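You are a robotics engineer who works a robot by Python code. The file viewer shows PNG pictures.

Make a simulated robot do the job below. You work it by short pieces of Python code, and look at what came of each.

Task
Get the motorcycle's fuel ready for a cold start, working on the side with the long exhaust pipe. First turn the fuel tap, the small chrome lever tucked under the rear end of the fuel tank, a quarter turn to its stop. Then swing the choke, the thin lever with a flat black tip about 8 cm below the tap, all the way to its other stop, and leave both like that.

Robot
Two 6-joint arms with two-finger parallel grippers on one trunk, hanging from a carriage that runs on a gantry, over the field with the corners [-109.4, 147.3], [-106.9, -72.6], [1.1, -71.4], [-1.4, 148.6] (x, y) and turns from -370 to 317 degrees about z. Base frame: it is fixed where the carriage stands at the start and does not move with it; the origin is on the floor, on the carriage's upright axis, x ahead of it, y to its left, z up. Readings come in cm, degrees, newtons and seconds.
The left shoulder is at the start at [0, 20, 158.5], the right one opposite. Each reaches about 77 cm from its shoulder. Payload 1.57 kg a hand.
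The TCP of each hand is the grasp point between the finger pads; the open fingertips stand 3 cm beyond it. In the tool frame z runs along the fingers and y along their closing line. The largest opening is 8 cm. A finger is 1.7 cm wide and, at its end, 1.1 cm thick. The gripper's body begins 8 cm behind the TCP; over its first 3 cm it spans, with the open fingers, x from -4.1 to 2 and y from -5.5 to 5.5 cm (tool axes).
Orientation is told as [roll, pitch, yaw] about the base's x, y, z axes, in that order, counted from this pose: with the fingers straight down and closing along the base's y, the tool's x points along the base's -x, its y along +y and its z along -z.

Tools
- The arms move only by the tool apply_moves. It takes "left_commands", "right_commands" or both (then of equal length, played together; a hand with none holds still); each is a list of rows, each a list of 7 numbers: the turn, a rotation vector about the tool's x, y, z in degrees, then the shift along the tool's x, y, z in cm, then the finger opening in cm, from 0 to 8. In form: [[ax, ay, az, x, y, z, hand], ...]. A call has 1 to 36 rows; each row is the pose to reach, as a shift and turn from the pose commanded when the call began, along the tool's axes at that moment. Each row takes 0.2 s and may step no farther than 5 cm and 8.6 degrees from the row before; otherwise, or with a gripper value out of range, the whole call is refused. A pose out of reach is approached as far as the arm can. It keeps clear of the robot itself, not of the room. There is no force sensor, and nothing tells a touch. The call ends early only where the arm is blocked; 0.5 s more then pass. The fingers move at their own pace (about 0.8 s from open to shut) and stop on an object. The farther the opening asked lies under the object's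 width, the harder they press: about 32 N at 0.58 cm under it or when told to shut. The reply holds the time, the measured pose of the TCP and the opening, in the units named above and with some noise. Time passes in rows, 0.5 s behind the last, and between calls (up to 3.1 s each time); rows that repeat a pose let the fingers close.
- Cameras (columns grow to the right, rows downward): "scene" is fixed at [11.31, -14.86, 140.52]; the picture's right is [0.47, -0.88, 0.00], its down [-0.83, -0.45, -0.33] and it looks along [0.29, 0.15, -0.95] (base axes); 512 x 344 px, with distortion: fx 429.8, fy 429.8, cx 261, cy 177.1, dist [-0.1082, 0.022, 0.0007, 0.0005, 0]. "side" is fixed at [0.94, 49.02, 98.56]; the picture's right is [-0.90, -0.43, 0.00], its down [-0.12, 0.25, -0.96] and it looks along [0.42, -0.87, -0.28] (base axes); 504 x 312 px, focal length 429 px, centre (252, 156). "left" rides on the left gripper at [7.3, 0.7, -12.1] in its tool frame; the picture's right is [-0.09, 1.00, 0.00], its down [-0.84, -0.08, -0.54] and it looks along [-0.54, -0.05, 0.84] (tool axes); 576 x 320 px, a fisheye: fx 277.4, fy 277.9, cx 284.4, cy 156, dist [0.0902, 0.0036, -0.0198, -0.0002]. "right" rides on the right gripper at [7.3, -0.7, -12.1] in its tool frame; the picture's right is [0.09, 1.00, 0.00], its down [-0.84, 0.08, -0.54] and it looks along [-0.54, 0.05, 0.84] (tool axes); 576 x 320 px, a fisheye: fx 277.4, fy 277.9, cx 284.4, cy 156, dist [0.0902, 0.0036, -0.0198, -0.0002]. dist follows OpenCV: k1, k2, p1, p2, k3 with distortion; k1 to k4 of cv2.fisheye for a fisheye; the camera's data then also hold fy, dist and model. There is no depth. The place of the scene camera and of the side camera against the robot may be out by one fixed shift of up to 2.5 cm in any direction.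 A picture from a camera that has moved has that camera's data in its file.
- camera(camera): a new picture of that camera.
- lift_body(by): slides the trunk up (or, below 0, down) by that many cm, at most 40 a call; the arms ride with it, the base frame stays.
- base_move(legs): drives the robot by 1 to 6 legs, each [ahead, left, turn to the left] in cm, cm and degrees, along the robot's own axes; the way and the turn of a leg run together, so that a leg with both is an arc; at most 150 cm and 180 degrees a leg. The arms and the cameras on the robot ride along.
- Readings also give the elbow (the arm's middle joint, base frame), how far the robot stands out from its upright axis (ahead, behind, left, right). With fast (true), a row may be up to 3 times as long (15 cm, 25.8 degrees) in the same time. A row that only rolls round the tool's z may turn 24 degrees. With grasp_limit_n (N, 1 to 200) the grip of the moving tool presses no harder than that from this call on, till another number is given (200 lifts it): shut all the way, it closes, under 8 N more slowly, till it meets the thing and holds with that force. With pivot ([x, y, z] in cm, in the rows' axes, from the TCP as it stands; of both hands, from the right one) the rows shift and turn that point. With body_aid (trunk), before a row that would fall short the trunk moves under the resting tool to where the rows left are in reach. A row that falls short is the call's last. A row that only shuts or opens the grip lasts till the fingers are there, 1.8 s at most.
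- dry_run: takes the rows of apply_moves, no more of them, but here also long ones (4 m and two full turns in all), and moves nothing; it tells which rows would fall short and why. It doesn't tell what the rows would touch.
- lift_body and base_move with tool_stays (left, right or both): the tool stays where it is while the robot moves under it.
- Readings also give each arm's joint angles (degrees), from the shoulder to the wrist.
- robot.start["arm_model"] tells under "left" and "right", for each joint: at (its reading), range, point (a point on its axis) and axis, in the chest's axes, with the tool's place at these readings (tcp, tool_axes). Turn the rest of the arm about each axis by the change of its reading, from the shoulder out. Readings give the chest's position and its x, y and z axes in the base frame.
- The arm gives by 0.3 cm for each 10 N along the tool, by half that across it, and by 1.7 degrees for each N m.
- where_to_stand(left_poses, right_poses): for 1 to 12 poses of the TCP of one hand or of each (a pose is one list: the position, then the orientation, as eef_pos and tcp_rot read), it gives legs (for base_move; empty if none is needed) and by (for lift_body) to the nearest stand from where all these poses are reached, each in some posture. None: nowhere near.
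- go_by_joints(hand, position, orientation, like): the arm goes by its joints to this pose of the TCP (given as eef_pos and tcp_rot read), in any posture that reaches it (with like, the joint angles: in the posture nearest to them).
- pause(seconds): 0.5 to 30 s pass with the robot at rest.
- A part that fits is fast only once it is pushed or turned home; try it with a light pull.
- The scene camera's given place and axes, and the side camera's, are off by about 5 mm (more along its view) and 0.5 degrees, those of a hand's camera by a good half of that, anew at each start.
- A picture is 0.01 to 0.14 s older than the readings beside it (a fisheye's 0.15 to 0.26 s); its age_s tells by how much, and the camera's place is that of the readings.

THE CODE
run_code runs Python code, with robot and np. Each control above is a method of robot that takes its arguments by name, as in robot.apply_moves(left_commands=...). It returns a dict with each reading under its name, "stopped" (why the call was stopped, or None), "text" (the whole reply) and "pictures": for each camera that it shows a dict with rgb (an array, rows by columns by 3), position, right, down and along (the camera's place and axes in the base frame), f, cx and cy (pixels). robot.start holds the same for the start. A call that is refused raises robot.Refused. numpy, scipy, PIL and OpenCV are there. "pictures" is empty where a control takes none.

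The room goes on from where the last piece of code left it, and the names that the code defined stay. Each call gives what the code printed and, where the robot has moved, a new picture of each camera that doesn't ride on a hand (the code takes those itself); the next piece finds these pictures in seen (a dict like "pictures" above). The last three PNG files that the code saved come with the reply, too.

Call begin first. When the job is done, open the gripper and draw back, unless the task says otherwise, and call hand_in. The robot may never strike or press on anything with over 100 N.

Request:
begin()

```text
The code runs in /workdir/runs/start0.
clock: 0.0
left_eef_pos: [27.03, 5.28, 91.3]
left_tcp_rot: [-0.1, 0.1, -0.1]
left_opening: 8.02
left_joint angles: [-28.5, 26.8, 0.0, 17.4, 0.0, -44.2, 28.5]
left_elbow: [14.55, 11.85, 133.13]
right_eef_pos: [26.65, -20.5, 90.82]
right_tcp_rot: [-0.1, 0.0, 0.1]
right_opening: 7.98
right_joint angles: [1.2, 11.4, 0.0, 43.6, 0.0, -55.0, -1.2]
right_elbow: [9.26, -20.44, 129.66]
trunk travel left (down, up): [-58.5, 5.1]
robot x, y, heading: [-0.19, 0.03, 0.1]
stands out: [32.0, 9.4, 28.5, 26.4]
chest position: [-0.07, -0.01, 158.53]
chest axes: [[1.0, 0.0, 0.0], [0.0, 1.0, 0.0], [0.0, 0.0, 1.0]]
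at 0 s; pictures: scene, side
```

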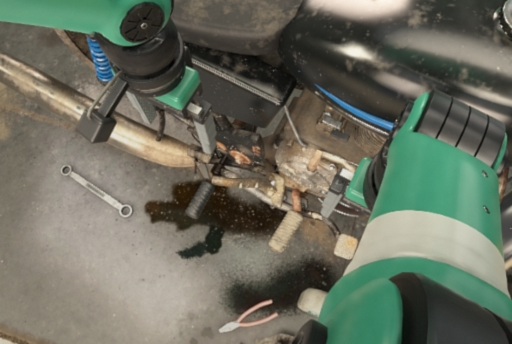

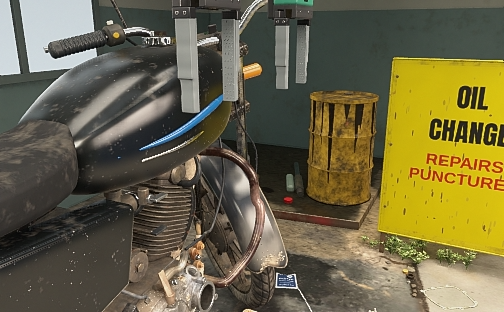

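```python
from PIL import Image
import cv2, json
def save(p,name,s=2,crop=None):
    im=p['rgb'] if isinstance(p,dict) else p
    if crop: im=im[crop[1]:crop[3],crop[0]:crop[2]]
    im=cv2.resize(im,None,fx=s,fy=s,interpolation=cv2.INTER_CUBIC)
    Image.fromarray(im).save(name)
print(robot.start.keys())
print(robot.start['arm_model'])
P={}
for c in ['left','right','scene','side']:
    r=robot.camera(camera=c); P[c]=r['pictures'][c]
    print(c,{k:v for k,v in P[c].items() if k!='rgb'})
save(P['left'],'l.png');save(P['right'],'r.png');save(P['side'],'s.png',3)
```

```text
dict_keys(['stopped', 'text', 'clock', 'left_eef_pos', 'left_tcp_rot', 'left_opening', 'left_joint angles', 'left_elbow', 'right_eef_pos', 'right_tcp_rot', 'right_opening', 'right_joint angles', 'right_elbow', 'trunk travel left (down, up)', 'robot x, y, heading', 'stands out', 'chest position', 'chest axes', 'pictures', 'arm_model'])
{'left': {'at': [-28.49, 26.76, 0.0, 17.44, 0.0, -44.18, 28.49], 'range': [[-107.0, 107.0], [-66.0, 124.0], [0.0, 0.0], [2.0, 147.0], [-164.0, 164.0], [-55.0, 115.0], [-172.0, 172.0]], 'point': [[0.0, 19.96, 9.52], [0.0, 19.96, 0.0], [3.6, 18.01, -8.11], [14.61, 12.03, -25.54], [17.11, 10.67, -33.26], [26.91, 5.35, -44.72], [26.91, 5.35, -51.72]], 'axis': [[0.0, 0.0, 1.0], [-0.477, -0.8789, 0.0], [0.0, 0.0, 0.0], [-0.477, -0.8789, 0.0], [-0.6127, 0.3325, 0.7169], [-0.477, -0.8789, 0.0], [-0.0003, 0.0001, 1.0]], 'slides': [False, False, False, False, False, False, False], 'tcp': [26.92, 5.35, -67.22], 'tool_axes': [[-1.0, 0.0001, -0.0003], [0.0001, 1.0, -0.0001], [0.0003, -0.0001, -1.0]]}, 'right': {'at': [1.22, 11.44, 0.0, 43.57, -0.01, -55.0, -1.22], 'range': [[-107.0, 107.0], [-66.0, 124.0], [0.0, 0.0], [2.0, 147.0], [-164.0, 164.0], [-55.0, 115.0], [-172.0, 172.0]], 'point':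 [[0.0, -19.96, 9.52], [0.0, -19.96, 0.0], [1.8, -20.0, -8.9], [9.28, -20.16, -29.02], [13.52, -20.25, -36.08], [26.62, -20.53, -45.24], [26.62, -20.53, -52.24]], 'axis': [[0.0, 0.0, -1.0], [-0.0213, -0.9998, 0.0], [0.0, 0.0, 0.0], [-0.0213, -0.9998, 0.0], [0.819, -0.0175, -0.5735], [-0.0213, -0.9998, 0.0001], [0.0001, -0.0001, -1.0]], 'slides': [False, False, False, False, False, False, False], 'tcp': [26.62, -20.53, -67.74], 'tool_axes': [[-1.0, 0.0, -0.0001], [0.0, 1.0, -0.0001], [0.0001, -0.0001, -1.0]]}}
left {'position': array([ 19.49,   5.87, 103.45]), 'right': array([ 9.150e-02,  9.958e-01, -6.000e-04]), 'down': array([ 0.8367, -0.0765,  0.5423]), 'along': array([ 0.54  , -0.0502, -0.8402]), 'f': 277.4, 'cx': 284.4, 'cy': 156.0, 'fy': 277.9, 'dist': array([ 0.0902,  0.0036, -0.0198, -0.0002]), 'model': 'fisheye', 'age_s': 0.179}
right {'position': array([ 19.38, -21.16, 102.98]), 'right': array([-9.380e-02,  9.955e-01, -1.000e-04]), 'down': array([0.8367, 0.079 , 0.542 ]), 'along': array([ 0.5396,  0.0507, -0.8404]), 'f': 277.4, 'cx': 284.4, 'cy': 156.0, 'fy': 277.9, 'dist': array([ 0.0902,  0.0036, -0.0198, -0.0002]), 'model': 'fisheye', 'age_s': 0.191}
scene {'position': array([ 11.31, -14.86, 140.52]), 'right': array([ 0.4722, -0.8815,  0.    ]), 'down': array([-0.8335, -0.4465, -0.3254]), 'along': array([ 0.2868,  0.1536, -0.9456]), 'f': 429.8, 'cx': 261.0, 'cy': 177.1, 'fy': 429.8, 'dist': array([-0.1082,  0.022 ,  0.0007,  0.0005,  0.    ]), 'model': 'radial', 'age_s': 0.04}
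side {'position': array([ 0.94, 49.02, 98.56]), 'right': array([-0.9012, -0.4335,  0.    ]), 'down': array([-0.1208,  0.2512, -0.9604]), 'along': array([ 0.4163, -0.8654, -0.2787]), 'f': 428.6, 'cx': 252.0, 'cy': 156.0, 'age_s': 0.034}
at 0 s; pictures: l.png, r.png, s.png
```

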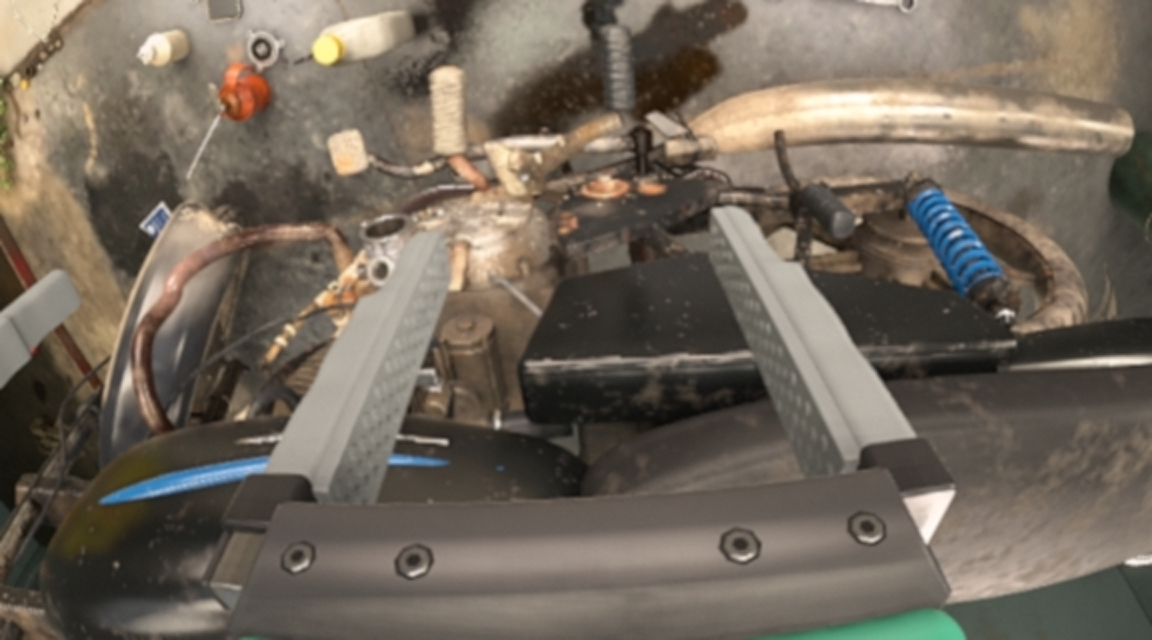

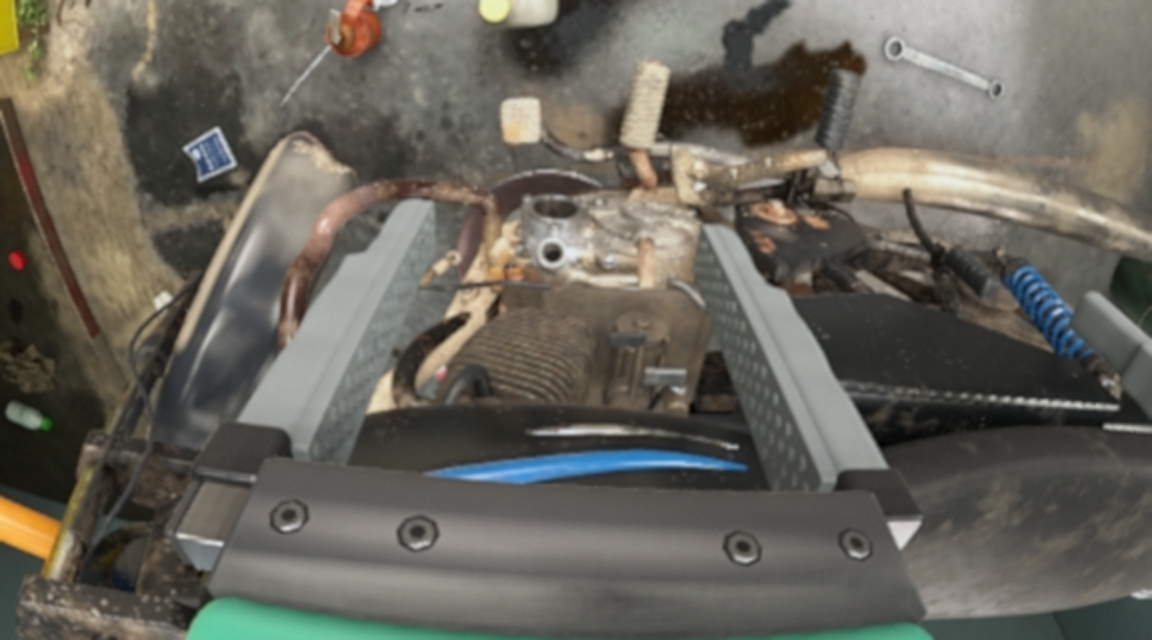

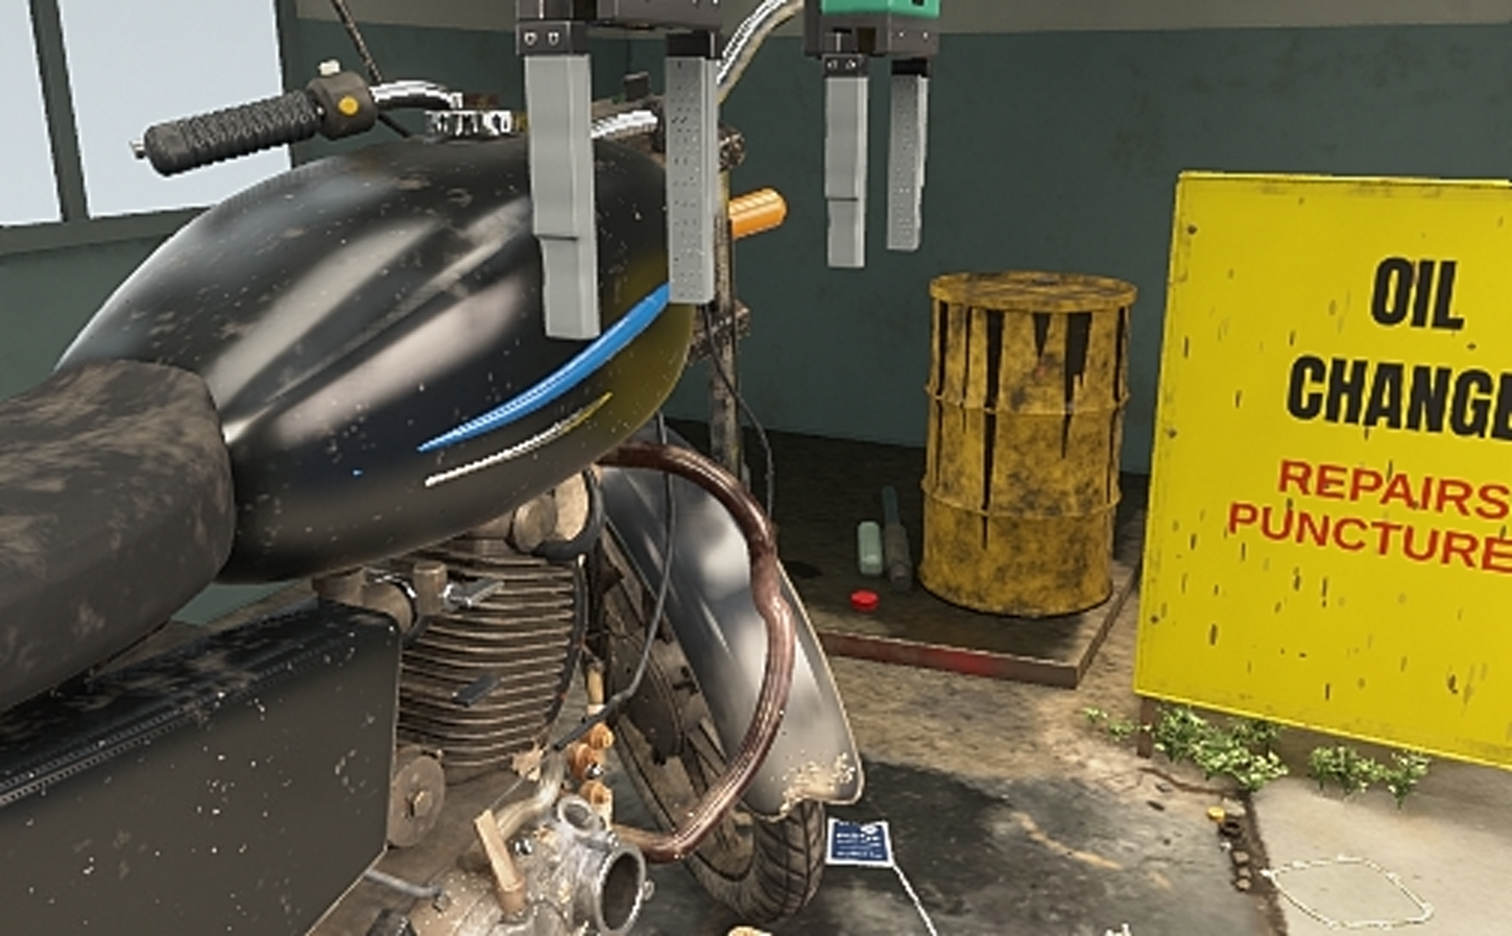

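```python
from scipy.spatial.transform import Rotation as Rot
np.set_printoptions(precision=2,suppress=True)
def ray(p,u,v):
    fx=p['f'];fy=p.get('fy',fx)
    K=np.array([[fx,0,p['cx']],[0,fy,p['cy']],[0,0,1.]])
    pt=np.array([[[u,v]]],float)
    if p.get('model')=='fisheye': x,y=cv2.fisheye.undistortPoints(pt,K,np.array(p['dist'],float))[0,0]
    elif 'dist' in p: x,y=cv2.undistortPoints(pt,K,np.array(p['dist'],float))[0,0]
    else: x,y=(u-p['cx'])/fx,(v-p['cy'])/fy
    d=x*np.array(p['right'])+y*np.array(p['down'])+np.array(p['along'])
    return np.array(p['position']),d/np.linalg.norm(d)
def proj(p,X):
    X=np.atleast_2d(X)-p['position']
    c=np.stack([X@p['right'],X@p['down'],X@p['along']],1)
    fx=p['f'];fy=p.get('fy',fx)
    K=np.array([[fx,0,p['cx']],[0,fy,p['cy']],[0,0,1.]])
    if p.get('model')=='fisheye': return cv2.fisheye.projectPoints(c[None],np.zeros(3),np.zeros(3),K,np.array(p['dist'],float))[0][0]
    return cv2.projectPoints(c,np.zeros(3),np.zeros(3),K,np.array(p.get('dist',np.zeros(5)),float))[0][:,0]
def tri(obs):
    A=np.zeros((3,3));b=np.zeros(3);rs=[]
    for p,u,v in obs:
        o,d=ray(p,u,v);M=np.eye(3)-np.outer(d,d);A+=M;b+=M@o;rs.append((o,M))
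    X=np.linalg.solve(A,b)
    return X,np.array([np.linalg.norm(M@(X-o)) for o,M in rs])
print(tri([(P['side'],470/3,595/3),(P['right'],665/2,377/2)]))
print(tri([(P['side'],477/3,690/3),(P['right'],627/2,341/2)]))
print(tri([(P['side'],420/3,449/3),(P['right'],745/2,467/2),(P['left'],448/2,462/2)]))
save(P['side'],'s.png',8,(90,160,210,270))
save(P['right'],'r.png',8,(270,130,390,230))
save(P['scene'],'c.png',6,(250,60,400,200))
```

```text
(array([ 48.29, -10.28,  68.32]), array([0.92, 0.92]))
(array([ 50.19, -12.55,  60.63]), array([0.76, 0.76]))
(array([47.6 , -5.59, 78.34]), array([1.24, 0.94, 0.72]))
at 0 s; pictures: s.png, r.png, c.png
```

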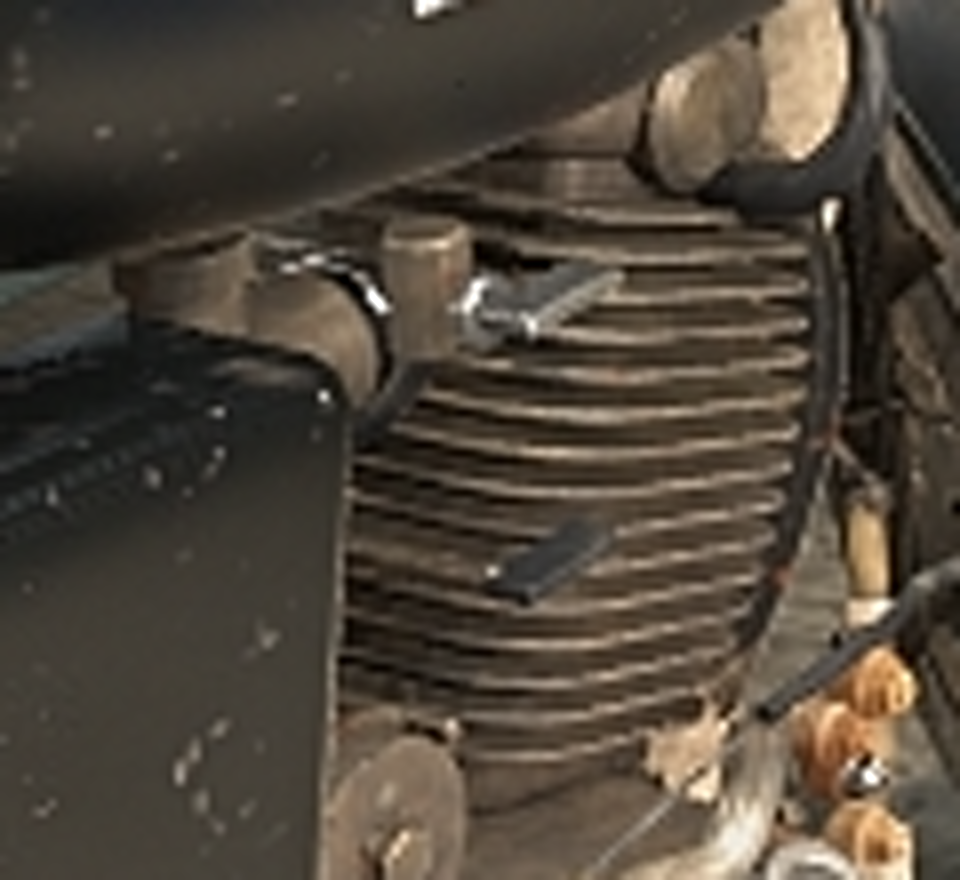

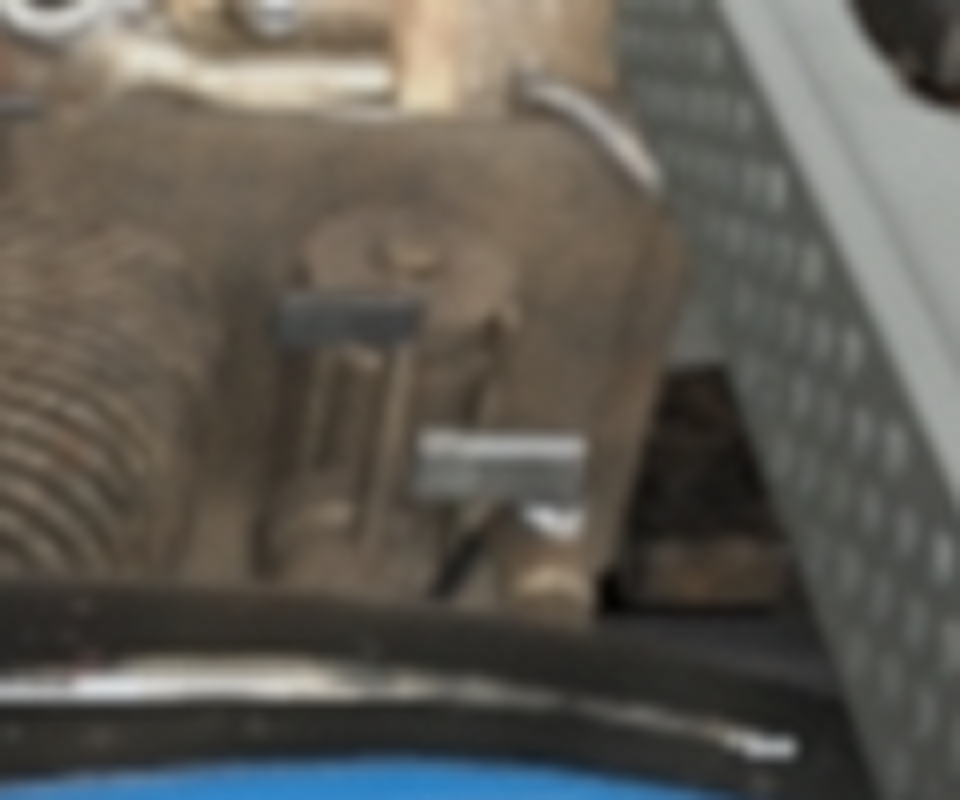

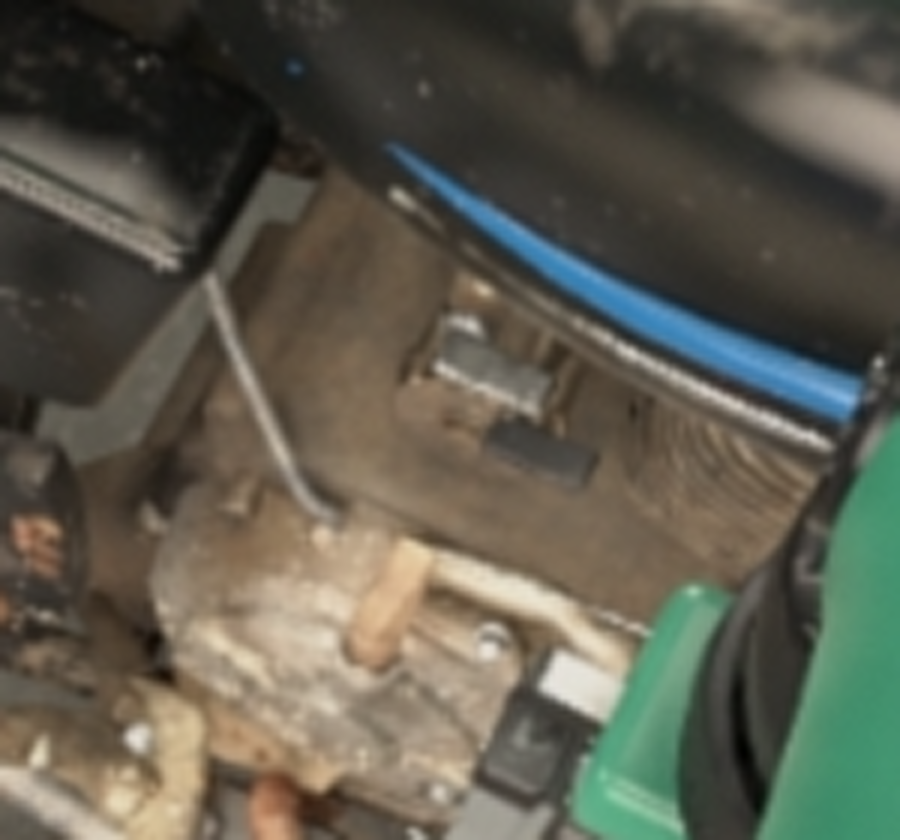

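```python
R0=np.array([[-1,0,0],[0,1,0],[0,0,-1.]])
def rpy2R(r): return Rot.from_euler('xyz',r,degrees=True).as_matrix()@R0
def R2rpy(R): return Rot.from_matrix(R@R0.T).as_euler('xyz',degrees=True)
S=dict(robot.start)
def upd(r):
    for k,v in r.items():
        if k not in('pictures','text'): S[k]=v
    return r
def show():
    for k in S:
        if k not in('arm_model','pictures','text','chest axes'): print(k,S[k])
def pose(h): return np.array(S[h+'_eef_pos'],float),rpy2R(S[h+'_tcp_rot'])
def Rof(z,x):
    z=np.array(z,float);z/=np.linalg.norm(z);x=np.array(x,float);x-=z*(x@z);x/=np.linalg.norm(x)
    return np.stack([x,np.cross(z,x),z],1)
import warnings; warnings.filterwarnings('ignore')
for h in ['left','right']:
  for name,x in [('camdown',[0,0,-1]),('cam-y',[0,-1,0]),('cam+y',[0,1,0]),('camup',[0,0,1])]:
    R=Rof([1,0,-0.02],x)
    ps=[[xx,-10,zz]+list(R2rpy(R)) for xx,zz in [(30,68),(48,68),(50,58)]]
    r=robot.where_to_stand(**{h+'_poses':ps}); print(h,name,r['text'])
print(tri([(P['side'],470/3,595/3),(P['right'],665/2,377/2),(P['scene'],250+495/6,60+375/6)]))
print(tri([(P['right'],665/2,377/2),(P['scene'],250+495/6,60+375/6)]))
print('box corner',tri([(P['left'],528/2,362/2),(P['scene'],250+180/6,60+260/6),(P['side'],390/3,625/3)]))
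print('peg',tri([(P['left'],448/2,70/2),(P['right'],652/2,64/2)]))
print('kick',tri([(P['left'],610/2,30/2),(P['right'],845/2,75/2)]))
```

```text
left camdown legs: [[0.0, -15.0, 0.0], [0.0, 0.0, -60.0]]
by: -50.0
left cam-y legs: [[0.0, -15.0, 0.0], [0.0, 0.0, -60.0]]
by: -50.0
left cam+y legs: [[0.0, -15.0, 0.0], [0.0, 0.0, -60.0]]
by: -50.0
left camup legs: [[0.0, -15.0, 0.0], [0.0, 0.0, -60.0]]
by: -50.0
right camdown legs: [[0.0, 0.0, 60.0]]
by: -50.0
right cam-y legs: [[0.0, 0.0, 60.0]]
by: -50.0
right cam+y legs: [[0.0, 0.0, 60.0]]
by: -50.0
right camup legs: None
by: None
(array([ 48.51, -10.11,  68.38]), array([0.69, 1.16, 0.51]))
(array([51.58, -9.26, 63.04]), array([0.25, 0.25]))
box corner (array([45.85,  0.22, 70.98]), array([1.1 , 0.69, 0.48]))
peg (array([ 27.93, -10.11,  32.3 ]), array([0.17, 0.17]))
kick (array([24.29,  9.59, 43.47]), array([0.14, 0.14]))
at 0 s; pictures: scene, side
```

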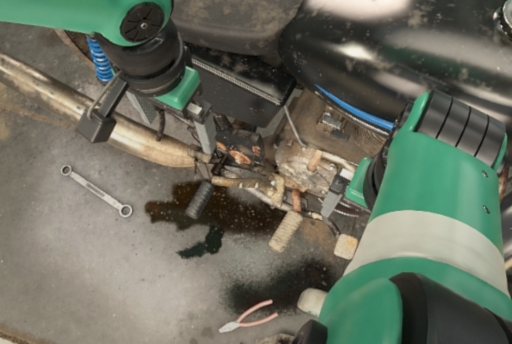

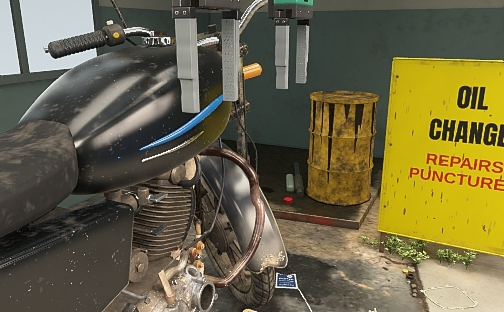

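```python
from scipy.optimize import least_squares
AM=robot.start['arm_model']
def fk(h,q,chest=None,head=0):
    m=AM[h];T=np.eye(4);pts=[]
    for i in range(7):
        a=np.array(m['axis'][i],float);p=np.array(m['point'][i],float)
        pts.append(T[:3,:3]@p+T[:3,3])
        if np.linalg.norm(a)<.5: continue
        R=Rot.from_rotvec(a/np.linalg.norm(a)*np.radians(q[i]-m['at'][i])).as_matrix()
        Ti=np.eye(4);Ti[:3,:3]=R;Ti[:3,3]=p-R@p;T=T@Ti
    p=T[:3,:3]@np.array(m['tcp'])+T[:3,3];R=T[:3,:3]@np.array(m['tool_axes']).T
    Rz=Rot.from_euler('z',head,degrees=True).as_matrix();c=np.array(chest if chest is not None else S['chest position'])
    return Rz@p+c,Rz@R,np.array(pts)@Rz.T+c
def ik(h,p,R,chest,head=0,q0=None):
    m=AM[h];idx=[0,1,3,4,5,6];lo=np.array(m['range'])[idx,0];hi=np.array(m['range'])[idx,1]
    q0=np.array(q0 if q0 is not None else [0,10,0,60,0,20,0],float)
    def f(x):
        q=np.zeros(7);q[idx]=x;pp,RR,_=fk(h,q,chest,head)
        return np.r_[pp-p,Rot.from_matrix(RR@R.T).as_rotvec()*30]
    s=least_squares(f,np.clip(q0[idx],lo+.1,hi-.1),bounds=(lo,hi));q=np.zeros(7);q[idx]=s.x
    return q,np.linalg.norm(s.fun)
for chest in [(0,10,101),(-5,10,101),(0,10,105)]:
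  print(chest)
  for p in [(30,-10,68),(40,-10,68),(49,-10,68),(50,-12,61),(50,-10,56)]:
    for x in ([0,-1,0],[0,0,-1]):
        q,e=ik('right',np.array(p,float),Rof([1,0,0],x),chest);print(p,x,q.round(),round(e,2))
```

```text
(0, 10, 101)
(30, -10, 68) [0, -1, 0] [  0. -36.   0. 118.  -2.   8. -88.] 0.0
(30, -10, 68) [0, 0, -1] [  0. -36.   0. 118.  -2.   8.   2.] 0.0
(40, -10, 68) [0, -1, 0] [   0.  -18.    0.  108.   13.   -1. -103.] 0.0
(40, -10, 68) [0, 0, -1] [  0. -18.   0. 108.  14.  -1. -14.] 0.0
(49, -10, 68) [0, -1, 0] [  0.  -1.   0.  92.   3.  -2. -93.] 0.0
(49, -10, 68) [0, 0, -1] [ 0. -1.  0. 92.  3. -2. -3.] 0.0
(50, -12, 61) [0, -1, 0] [  4.   5.   0.  68. -14.  18. -77.] 0.0
(50, -12, 61) [0, 0, -1] [  4.   5.   0.  68. -14.  18.  13.] 0.0
(50, -10, 56) [0, -1, 0] [  0.  13.   0.  41.  -0.  35. -90.] 0.0
(50, -10, 56) [0, 0, -1] [ 0. 13.  0. 41. -0. 35.  0.] 0.0
(-5, 10, 101)
(30, -10, 68) [0, -1, 0] [  0. -27.   0. 114.  -3.   3. -87.] 0.0
(30, -10, 68) [0, 0, -1] [  0. -27.   0. 114.  -4.   3.   4.] 0.0
(40, -10, 68) [0, -1, 0] [  0.  -8.   0. 100.   3.  -2. -93.] 0.0
(40, -10, 68) [0, 0, -1] [  0.  -8.   0. 100.   3.  -2.  -3.] 0.0
(49, -10, 68) [0, -1, 0] [  0.   9.   0.  80.  -6.   1. -84.] 0.0
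(49, -10, 68) [0, 0, -1] [ 0.  9.  0. 80. -7.  1.  7.] 0.0
(50, -12, 61) [0, -1, 0] [  4.  17.   0.  51.  -9.  23. -81.] 0.0
(50, -12, 61) [0, 0, -1] [ 4. 17.  0. 51. -9. 23.  9.] 0.0
(50, -10, 56) [0, -1, 0] [  0.  30.   0.  14.  -0.  45. -90.] 1.11
(50, -10, 56) [0, 0, -1] [ 0. 30.  0. 14. -0. 45.  0.] 1.11
(0, 10, 105)
(30, -10, 68) [0, -1, 0] [  0. -34.   0. 107.  -1.  17. -89.] 0.0
(30, -10, 68) [0, 0, -1] [  0. -34.   0. 107.  -1.  17.   1.] 0.0
(40, -10, 68) [0, -1, 0] [  0. -16.   0.  97.  -1.   9. -89.] 0.0
(40, -10, 68) [0, 0, -1] [  0. -16.   0.  97.  -1.   9.   1.] 0.0
(49, -10, 68) [0, -1, 0] [  0.   1.   0.  81.  -1.   8. -89.] 0.0
(49, -10, 68) [0, 0, -1] [ 0.  1.  0. 81. -1.  8.  1.] 0.0
(50, -12, 61) [0, -1, 0] [  4.  11.   0.  48.  -8.  31. -83.] 0.0
(50, -12, 61) [0, 0, -1] [ 4. 11.  0. 48. -8. 31.  7.] 0.0
(50, -10, 56) [0, -1, 0] [  0.  23.   0.  14.  -0.  51. -90.] 1.66
(50, -10, 56) [0, 0, -1] [ 0. 23.  0. 14. -0. 51.  0.] 1.66
at 0 s; pictures: none, as the robot has not moved
```

```python
CMD={}
def rows_for(h,way,grip,start=None,vs=2.0,ws=6.0):
    p0,Rr=start if start else pose(h)
    rows=[];pa,Ra=p0,Rr
    for pb,Rb in way:
        pb=np.array(pb,float);rv=Rot.from_matrix(Ra.T@Rb).as_rotvec()
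        n=int(max(1,np.ceil(np.linalg.norm(pb-pa)/vs),np.ceil(np.degrees(np.linalg.norm(rv))/ws)))
        for i in range(1,n+1):
            t=i/n;p=pa+(pb-pa)*t;R=Ra@Rot.from_rotvec(rv*t).as_matrix()
            rows.append([float(v) for v in list(np.degrees(Rot.from_matrix(Rr.T@R).as_rotvec()))+list(Rr.T@(p-p0))+[grip]])
        pa,Ra=pb,Rb
    return rows
def brief(h):
    print(h,'pos',S[h+'_eef_pos'],'rot',S[h+'_tcp_rot'],'open',S[h+'_opening'],'q',S[h+'_joint angles'],'stopped',S['stopped'])
def move(h,way,grip,vs=2.0,ws=6.0,dry=False,hold=0,**kw):
    rows=rows_for(h,way,grip,CMD.get(h),vs,ws);rows+=[rows[-1]]*hold
    if dry: print(robot.dry_run(**{h+'_commands':rows})['text']);return
    r=upd(robot.apply_moves(**{h+'_commands':rows},**kw))
    if r['stopped']: CMD.pop(h,None);print(r['text'])
    else: CMD[h]=(np.array(way[-1][0],float),way[-1][1])
    brief(h);return r
def cam(c):
    r=upd(robot.camera(camera=c));return r['pictures'][c]
r=upd(robot.base_move(legs=[[-25,4,0],[0,0,45]]));print(r['text'])
```

```text
clock: 4.0
left_eef_pos: [-9.38, 26.82, 91.36]
left_tcp_rot: [-0.1, 0.1, 45.0]
left_opening: 8.02
left_joint angles: [-28.5, 26.8, 0.0, 17.4, 0.0, -44.2, 28.5]
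left_elbow: [-22.86, 22.79, 132.94]
right_eef_pos: [8.81, 8.43, 90.74]
right_tcp_rot: [-0.1, 0.0, 45.1]
right_opening: 7.98
right_joint angles: [1.2, 11.5, 0.0, 43.6, 0.0, -55.0, -1.2]
right_elbow: [-4.04, -3.55, 129.56]
trunk travel left (down, up): [-58.5, 5.1]
robot x, y, heading: [-24.65, 3.89, 45.2]
stands out: [32.0, 9.4, 28.5, 26.4]
chest position: [-24.51, 3.95, 158.62]
chest axes: [[0.7058, 0.7084, 0.0], [-0.7084, 0.7058, 0.0], [0.0, 0.0, 1.0]]
at 4 s; pictures: scene, side
```

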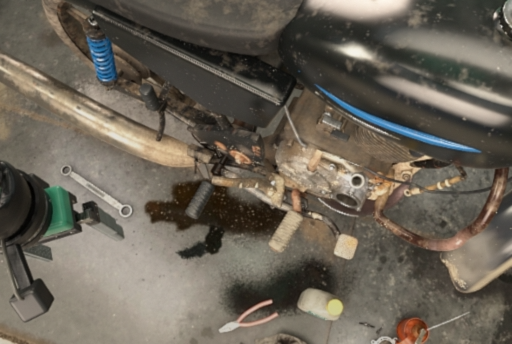

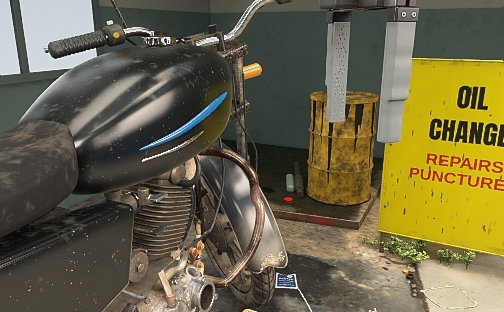

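```python
Rcd=Rof([1,0,0],[0,0,-1])
pr,Rr=pose('right');pl,Rl=pose('left')
wr=[((22,-10,114),Rcd)]
move('right',wr,8,vs=3,dry=True)
Rl2=rpy2R([0,-80,45])
wl=[((-15,41,116),Rl2)]
move('left',wl,8,vs=3,dry=True)
print(ik('right',np.array(wr[0][0]),Rcd,S['chest position'],45,[45,10,0,60,0,20,0]))
print(ik('left',np.array(wl[0][0]),Rl2,S['chest position'],45))
```

```text
right hand would fall short: row 1, 2, 3, 15, 16, 17 (row 1: joint 5 at its end (1 is at the shoulder); short by 1.8 cm and 5.0 degrees; another posture of the arm reaches the last pose; with body_aid the robot looks for a place from which the rows are in reach)
left hand would fall short: row 1, 2, 3, 4, 5, 6, 7 (row 1: joint 5 at its end (1 is at the shoulder); short by 0.6 cm and 1.0 degrees; another posture of the arm reaches the last pose; with body_aid the robot looks for a place from which the rows are in reach)
(array([ 44.05, -22.04,   0.  ,  80.05,   1.79,  32.02,  -1.52]), np.float64(2.51631882733819e-14))
(array([ -2.57, -26.81,   0.  ,  99.52,  19.22,   7.71, -18.6 ]), np.float64(1.8525040887540987e-12))
at 4 s; pictures: scene, side
```

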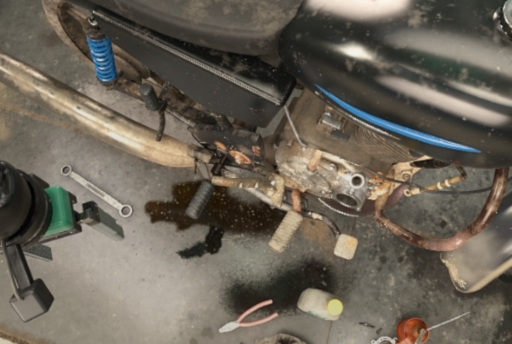

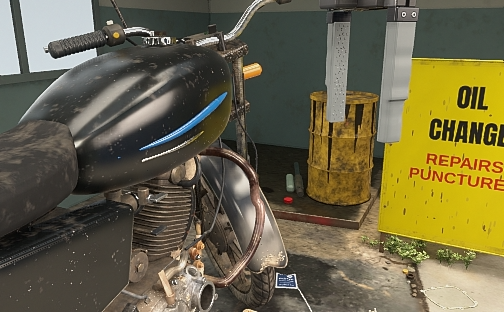

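```python
def jway(h,q1,n=20):
    q0=np.array(S[h+'_joint angles'],float);hd=S['robot x, y, heading'][2]
    return [fk(h,q0+(np.array(q1)-q0)*t,None,hd)[:2] for t in np.linspace(0,1,n+1)[1:]]
wr=jway('right',[45,-22,0,80,0,32,0],22)
wl=jway('left',[0,-27,0,85,0,25,0],22)
print([w[0] for w in wr[::3]],wr[-1][0]);print([w[0] for w in wl[::3]],wl[-1][0])
move('right',wr,8,vs=4,ws=8,dry=True);move('left',wl,8,vs=4,ws=8,dry=True)
```

```text
[array([10.15,  8.35, 90.78]), array([13.97,  7.57, 91.17]), array([17.54,  6.02, 92.74]), array([20.56,  3.7 , 95.4 ]), array([22.73,  0.71, 99.03]), array([ 23.81,  -2.77, 103.47]), array([ 23.62,  -6.44, 108.53]), array([ 22.07, -10.  , 113.99])] [ 22.07 -10.   113.99]
[array([-8.98, 27.66, 90.93]), array([-8.29, 30.22, 90.36]), array([-8.21, 32.72, 91.12]), array([-8.81, 35.01, 93.16]), array([-10.11,  36.95,  96.41]), array([-12.08,  38.36, 100.74]), array([-14.66,  39.12, 106.03]), array([-17.72,  39.11, 112.09])] [-17.72  39.11 112.09]
every row is in reach
every row is in reach
at 4 s; pictures: scene, side
```

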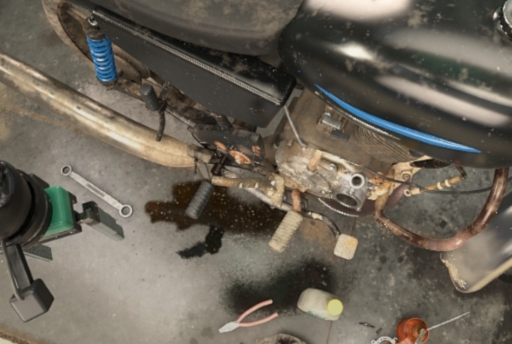

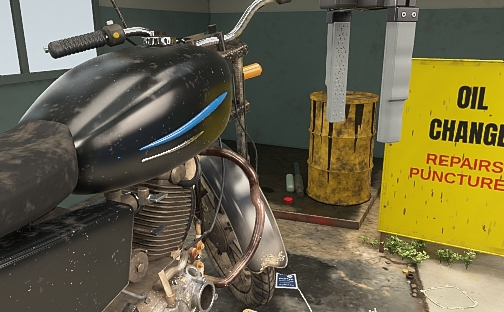

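```python
move('left',wl,8,vs=4,ws=8);move('right',wr,8,vs=4,ws=8)
r=upd(robot.lift_body(by=-30));CMD.clear();print(r['text'])
save(cam('right'),'r.png');save(cam('left'),'l.png')
```

```text
left pos [-10.78, 37.48, 97.72] rot [-13.4, -51.6, 51.5] open 8.02 q [-10.4, -7.5, 0.0, 60.7, -7.6, -0.3, 17.9] stopped None
right pos [21.99, -9.95, 114.1] rot [31.6, -89.7, -31.2] open 7.98 q [45.9, -22.3, 0.0, 81.0, -2.2, 31.1, 2.0] stopped None
clock: 16.6
left_eef_pos: [-10.79, 37.5, 67.76]
left_tcp_rot: [-13.4, -51.6, 51.5]
left_opening: 8.02
left_joint angles: [-10.3, -7.1, 0.0, 59.6, -2.9, 0.3, 13.2]
left_elbow: [-39.21, 18.13, 98.5]
right_eef_pos: [22.08, -10.08, 84.24]
right_tcp_rot: [37.7, -89.7, -37.4]
right_opening: 7.98
right_joint angles: [45.8, -22.0, 0.0, 80.2, -2.0, 31.6, 1.8]
right_elbow: [-18.85, -10.14, 99.42]
trunk travel left (down, up): [-28.5, 35.1]
robot x, y, heading: [-24.65, 3.89, 45.2]
stands out: [36.8, 13.0, 27.3, 48.8]
chest position: [-24.57, 4.0, 128.71]
chest axes: [[0.7056, 0.7086, 0.0], [-0.7086, 0.7056, 0.0], [0.0, 0.0, 1.0]]
at 17 s; pictures: scene, side, r.png, l.png
```

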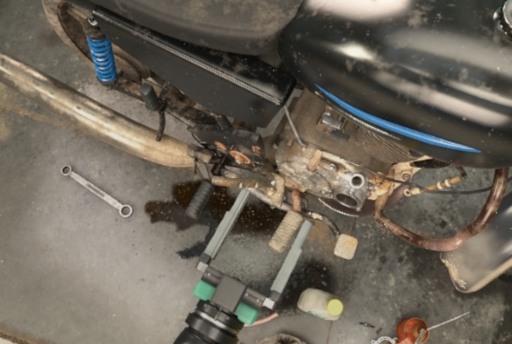

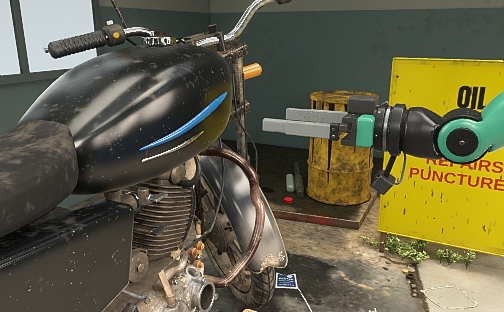

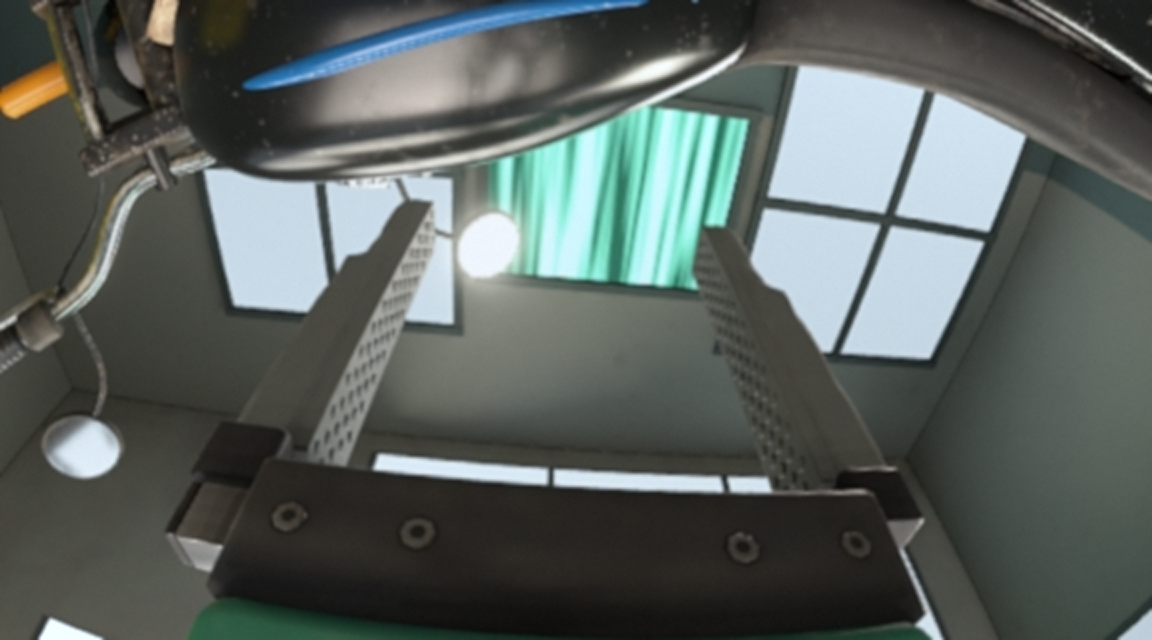

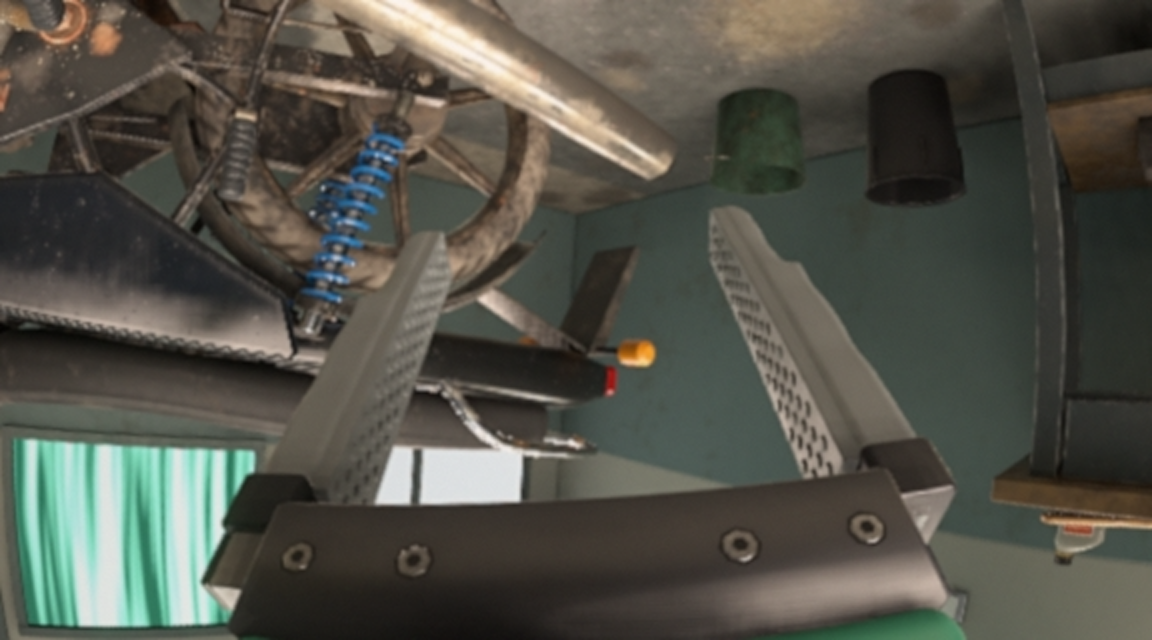

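```python
def move(h,way,grip,vs=2.0,ws=6.0,dry=False,hold=0,**kw):
    rows=rows_for(h,way,grip,CMD.get(h),vs,ws);rows+=[rows[-1]]*hold
    if dry: print(robot.dry_run(**{h+'_commands':rows})['text']);return
    r=upd(robot.apply_moves(**{h+'_commands':rows},**kw))
    p,R=pose(h);ep=p-np.array(way[-1][0]);er=np.degrees(Rot.from_matrix(R@way[-1][1].T).as_rotvec())
    print(h,'pos',p,'err',ep,er,'open',S[h+'_opening'],'q',S[h+'_joint angles'],'stopped',S['stopped'])
    if r['stopped'] or np.linalg.norm(ep)>1 or np.linalg.norm(er)>4 or 'short' in r['text']: CMD.pop(h,None);print(r['text'])
    else: CMD[h]=(np.array(way[-1][0],float),way[-1][1])
    return r
wl=jway('left',[0,-27,0,85,0,25,0],16)
move('left',wl,8,vs=4,ws=8)
r=upd(robot.lift_body(by=-18));CMD.clear();print(r['text'])
A1=cam('right');save(A1,'r.png')
```

```text
left pos [-17.75  39.08  82.06] err [ 0.03 -0.08 -0.12] [ 0.26 -0.17  0.09] open 8.02 q [-0.8, -26.9, 0.0, 84.4, 2.1, 25.7, -1.8] stopped None
clock: 23.0
left_eef_pos: [-17.81, 39.06, 64.2]
left_tcp_rot: [0.3, -83.1, 45.0]
left_opening: 8.02
left_joint angles: [-0.9, -27.0, 0.0, 84.6, 2.6, 25.6, -2.2]
left_elbow: [-46.46, 10.61, 82.18]
right_eef_pos: [22.17, -10.04, 66.15]
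right_tcp_rot: [40.3, -89.8, -40.0]
right_opening: 7.98
right_joint angles: [45.7, -22.0, 0.0, 80.3, -1.8, 31.5, 1.7]
right_elbow: [-18.35, -10.0, 81.12]
trunk travel left (down, up): [-10.5, 53.1]
robot x, y, heading: [-24.65, 3.89, 45.2]
stands out: [32.8, 17.0, 26.4, 48.8]
chest position: [-24.61, 4.1, 110.65]
chest axes: [[0.7056, 0.7086, 0.0001], [-0.7086, 0.7056, 0.0], [-0.0001, -0.0001, 1.0]]
at 23 s; pictures: scene, side, r.png
```

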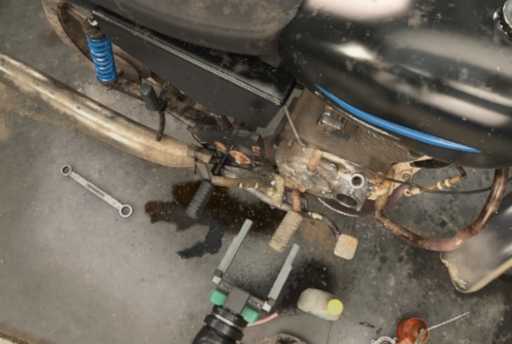

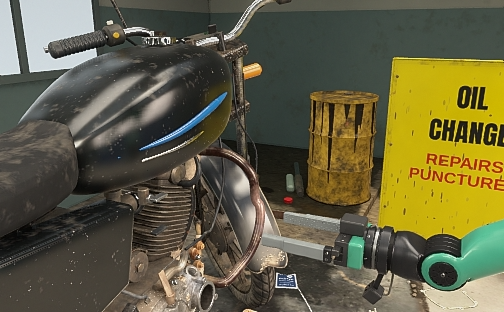

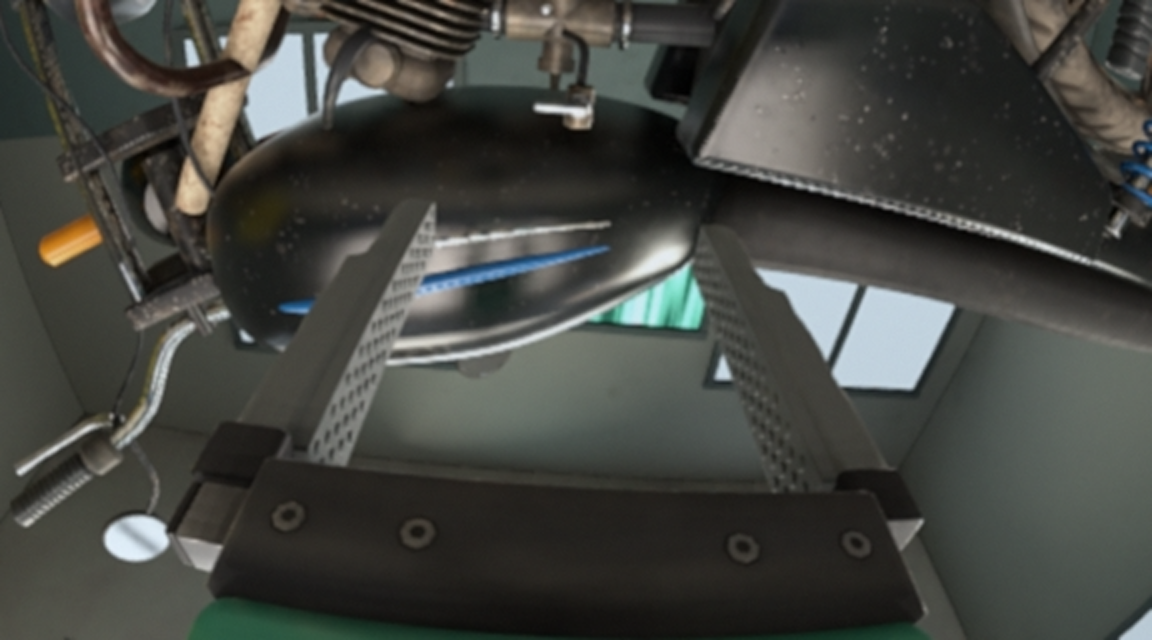

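```python
r=upd(robot.base_move(legs=[[7,-7,0]]));CMD.clear();print(r['text'])
def Rroll(a,pitch=0,yaw=0): # a=0 camera down, -90 camera at -y
    return Rot.from_euler('yz',[pitch,yaw],degrees=True).as_matrix()@Rot.from_euler('x',a,degrees=True).as_matrix()@Rcd
print(Rroll(-90))
move('right',[((35,-10,64),Rroll(0))],8)
A2=cam('right')
move('right',[((35,-8,65),Rroll(-90))],8,ws=8)
A3=cam('right')
save(A2,'a.png');save(A3,'b.png')
```

```text
clock: 24.7
left_eef_pos: [-8.0, 39.13, 64.09]
left_tcp_rot: [0.6, -83.2, 44.9]
left_opening: 8.02
left_joint angles: [-0.9, -27.0, 0.0, 84.5, 2.6, 25.6, -2.3]
left_elbow: [-36.55, 10.62, 81.92]
right_eef_pos: [31.86, -9.91, 65.93]
right_tcp_rot: [32.2, -89.9, -31.9]
right_opening: 7.98
right_joint angles: [45.7, -21.9, 0.0, 80.2, -1.8, 31.6, 1.7]
right_elbow: [-8.54, -10.05, 81.43]
trunk travel left (down, up): [-10.7, 52.9]
robot x, y, heading: [-15.01, 4.13, 45.0]
stands out: [32.7, 17.0, 26.4, 48.7]
chest position: [-14.69, 4.12, 110.73]
chest axes: [[0.7056, 0.7086, -0.0003], [-0.7086, 0.7056, 0.0003], [0.0004, 0.0, 1.0]]
[[ 0.  0.  1.]
 [-1.  0.  0.]
 [-0. -1.  0.]]
right pos [ 35.16 -10.3   64.12] err [ 0.16 -0.3   0.12] [0.15 0.14 0.3 ] open 7.98 q [46.6, -13.9, 0.0, 68.6, -3.2, 35.2, 2.8] stopped None
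right pos [35.05 -8.18 65.13] err [ 0.05 -0.18  0.13] [-0.1  0.  -0.1] open 7.98 q [36.8, -15.3, 0.0, 72.8, 15.5, 33.5, -103.2] stopped None
at 28 s; pictures: scene, side, a.png, b.png
```

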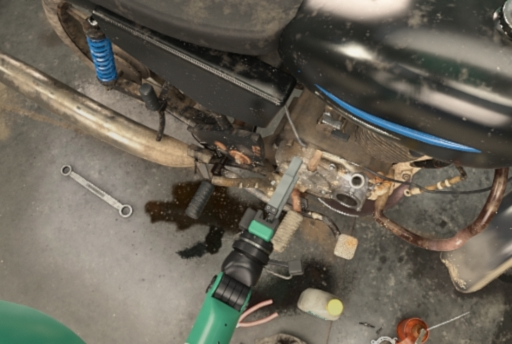

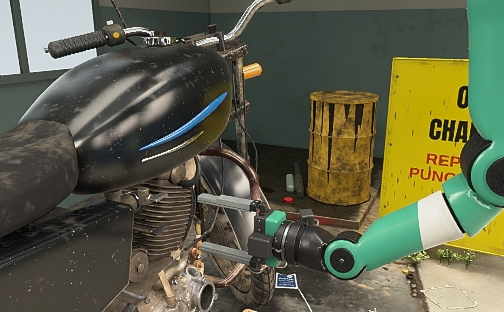

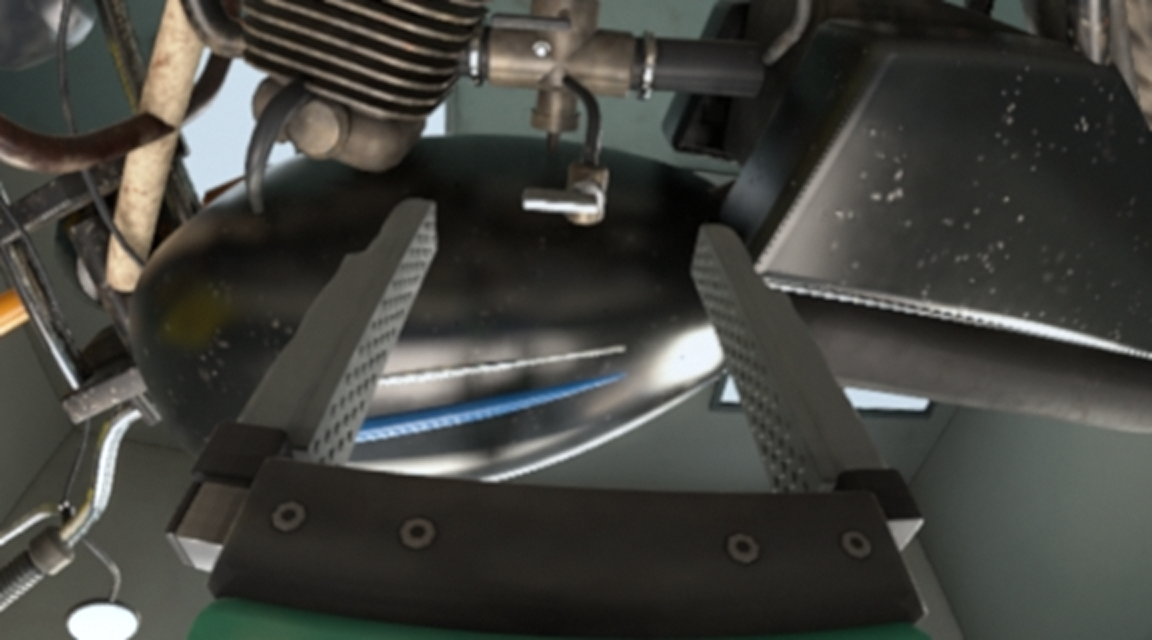

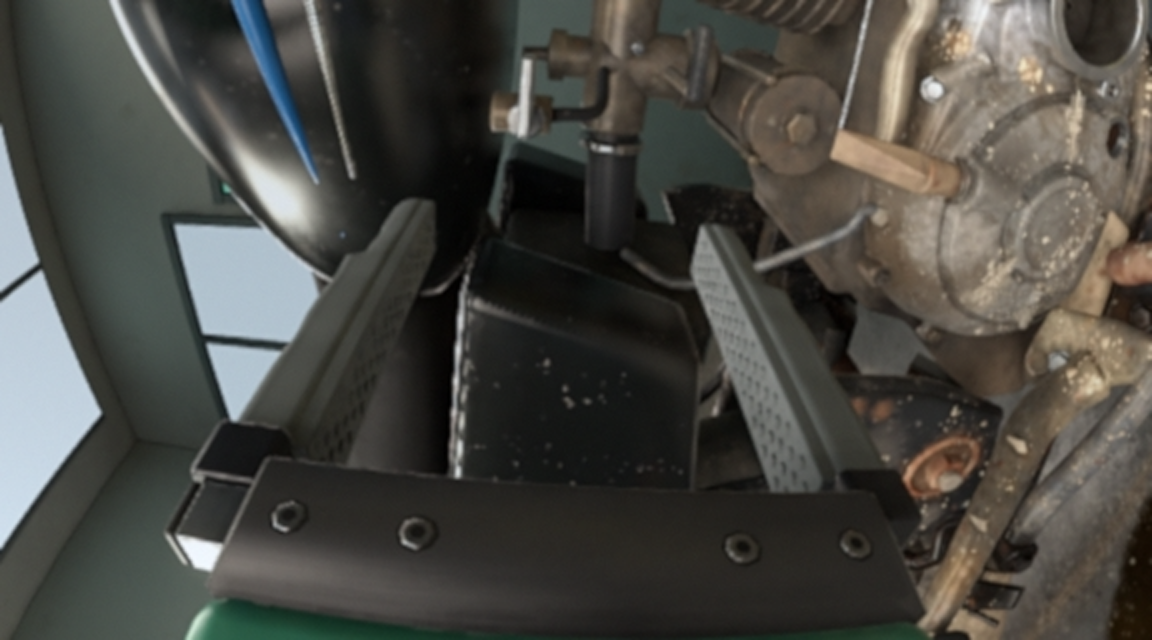

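```python
def zoom(p,name,crop,s=8,grid=10,marks=None,gamma=0.75):
    im=p['rgb'][crop[1]:crop[3],crop[0]:crop[2]]
    im=(255*(im/255.)**gamma).astype(np.uint8)
    im=cv2.resize(im,None,fx=s,fy=s,interpolation=cv2.INTER_CUBIC).copy()
    for u in range((crop[0]//grid+1)*grid,crop[2],grid):
        x=int((u-crop[0]+.5)*s);cv2.line(im,(x,0),(x,8),(255,255,0),1);cv2.putText(im,str(u),(x-12,20),0,.4,(255,255,0),1)
    for v in range((crop[1]//grid+1)*grid,crop[3],grid):
        y=int((v-crop[1]+.5)*s);cv2.line(im,(0,y),(8,y),(255,255,0),1);cv2.putText(im,str(v),(10,y+4),0,.4,(255,255,0),1)
    if marks is not None:
        for u,v in proj(p,np.array(marks,float)):
            cv2.circle(im,(int((u-crop[0]+.5)*s),int((v-crop[1]+.5)*s)),3,(255,0,0),-1)
    Image.fromarray(im).save(name)
def Z(p,crop,s,x,y): return (p,crop[0]+x/s-.5,crop[1]+y/s-.5)
c2=(220,0,340,125);c3=(235,0,375,90)
zoom(A2,'a.png',c2);zoom(A3,'b.png',c3)
print(tri([(A2,524/2,200/2),(A3,527/2,58/2),(A1,535/2,108/2)]))
print(tri([(A2,600/2,207/2),(A3,523/2,135/2),(A1,590/2,110/2)]))
```

```text
(array([ 49.64, -12.08,  67.46]), array([0.22, 0.16, 0.07]))
(array([49.75, -8.24, 67.42]), array([0.15, 0.08, 0.17]))
at 28 s; pictures: a.png, b.png
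```

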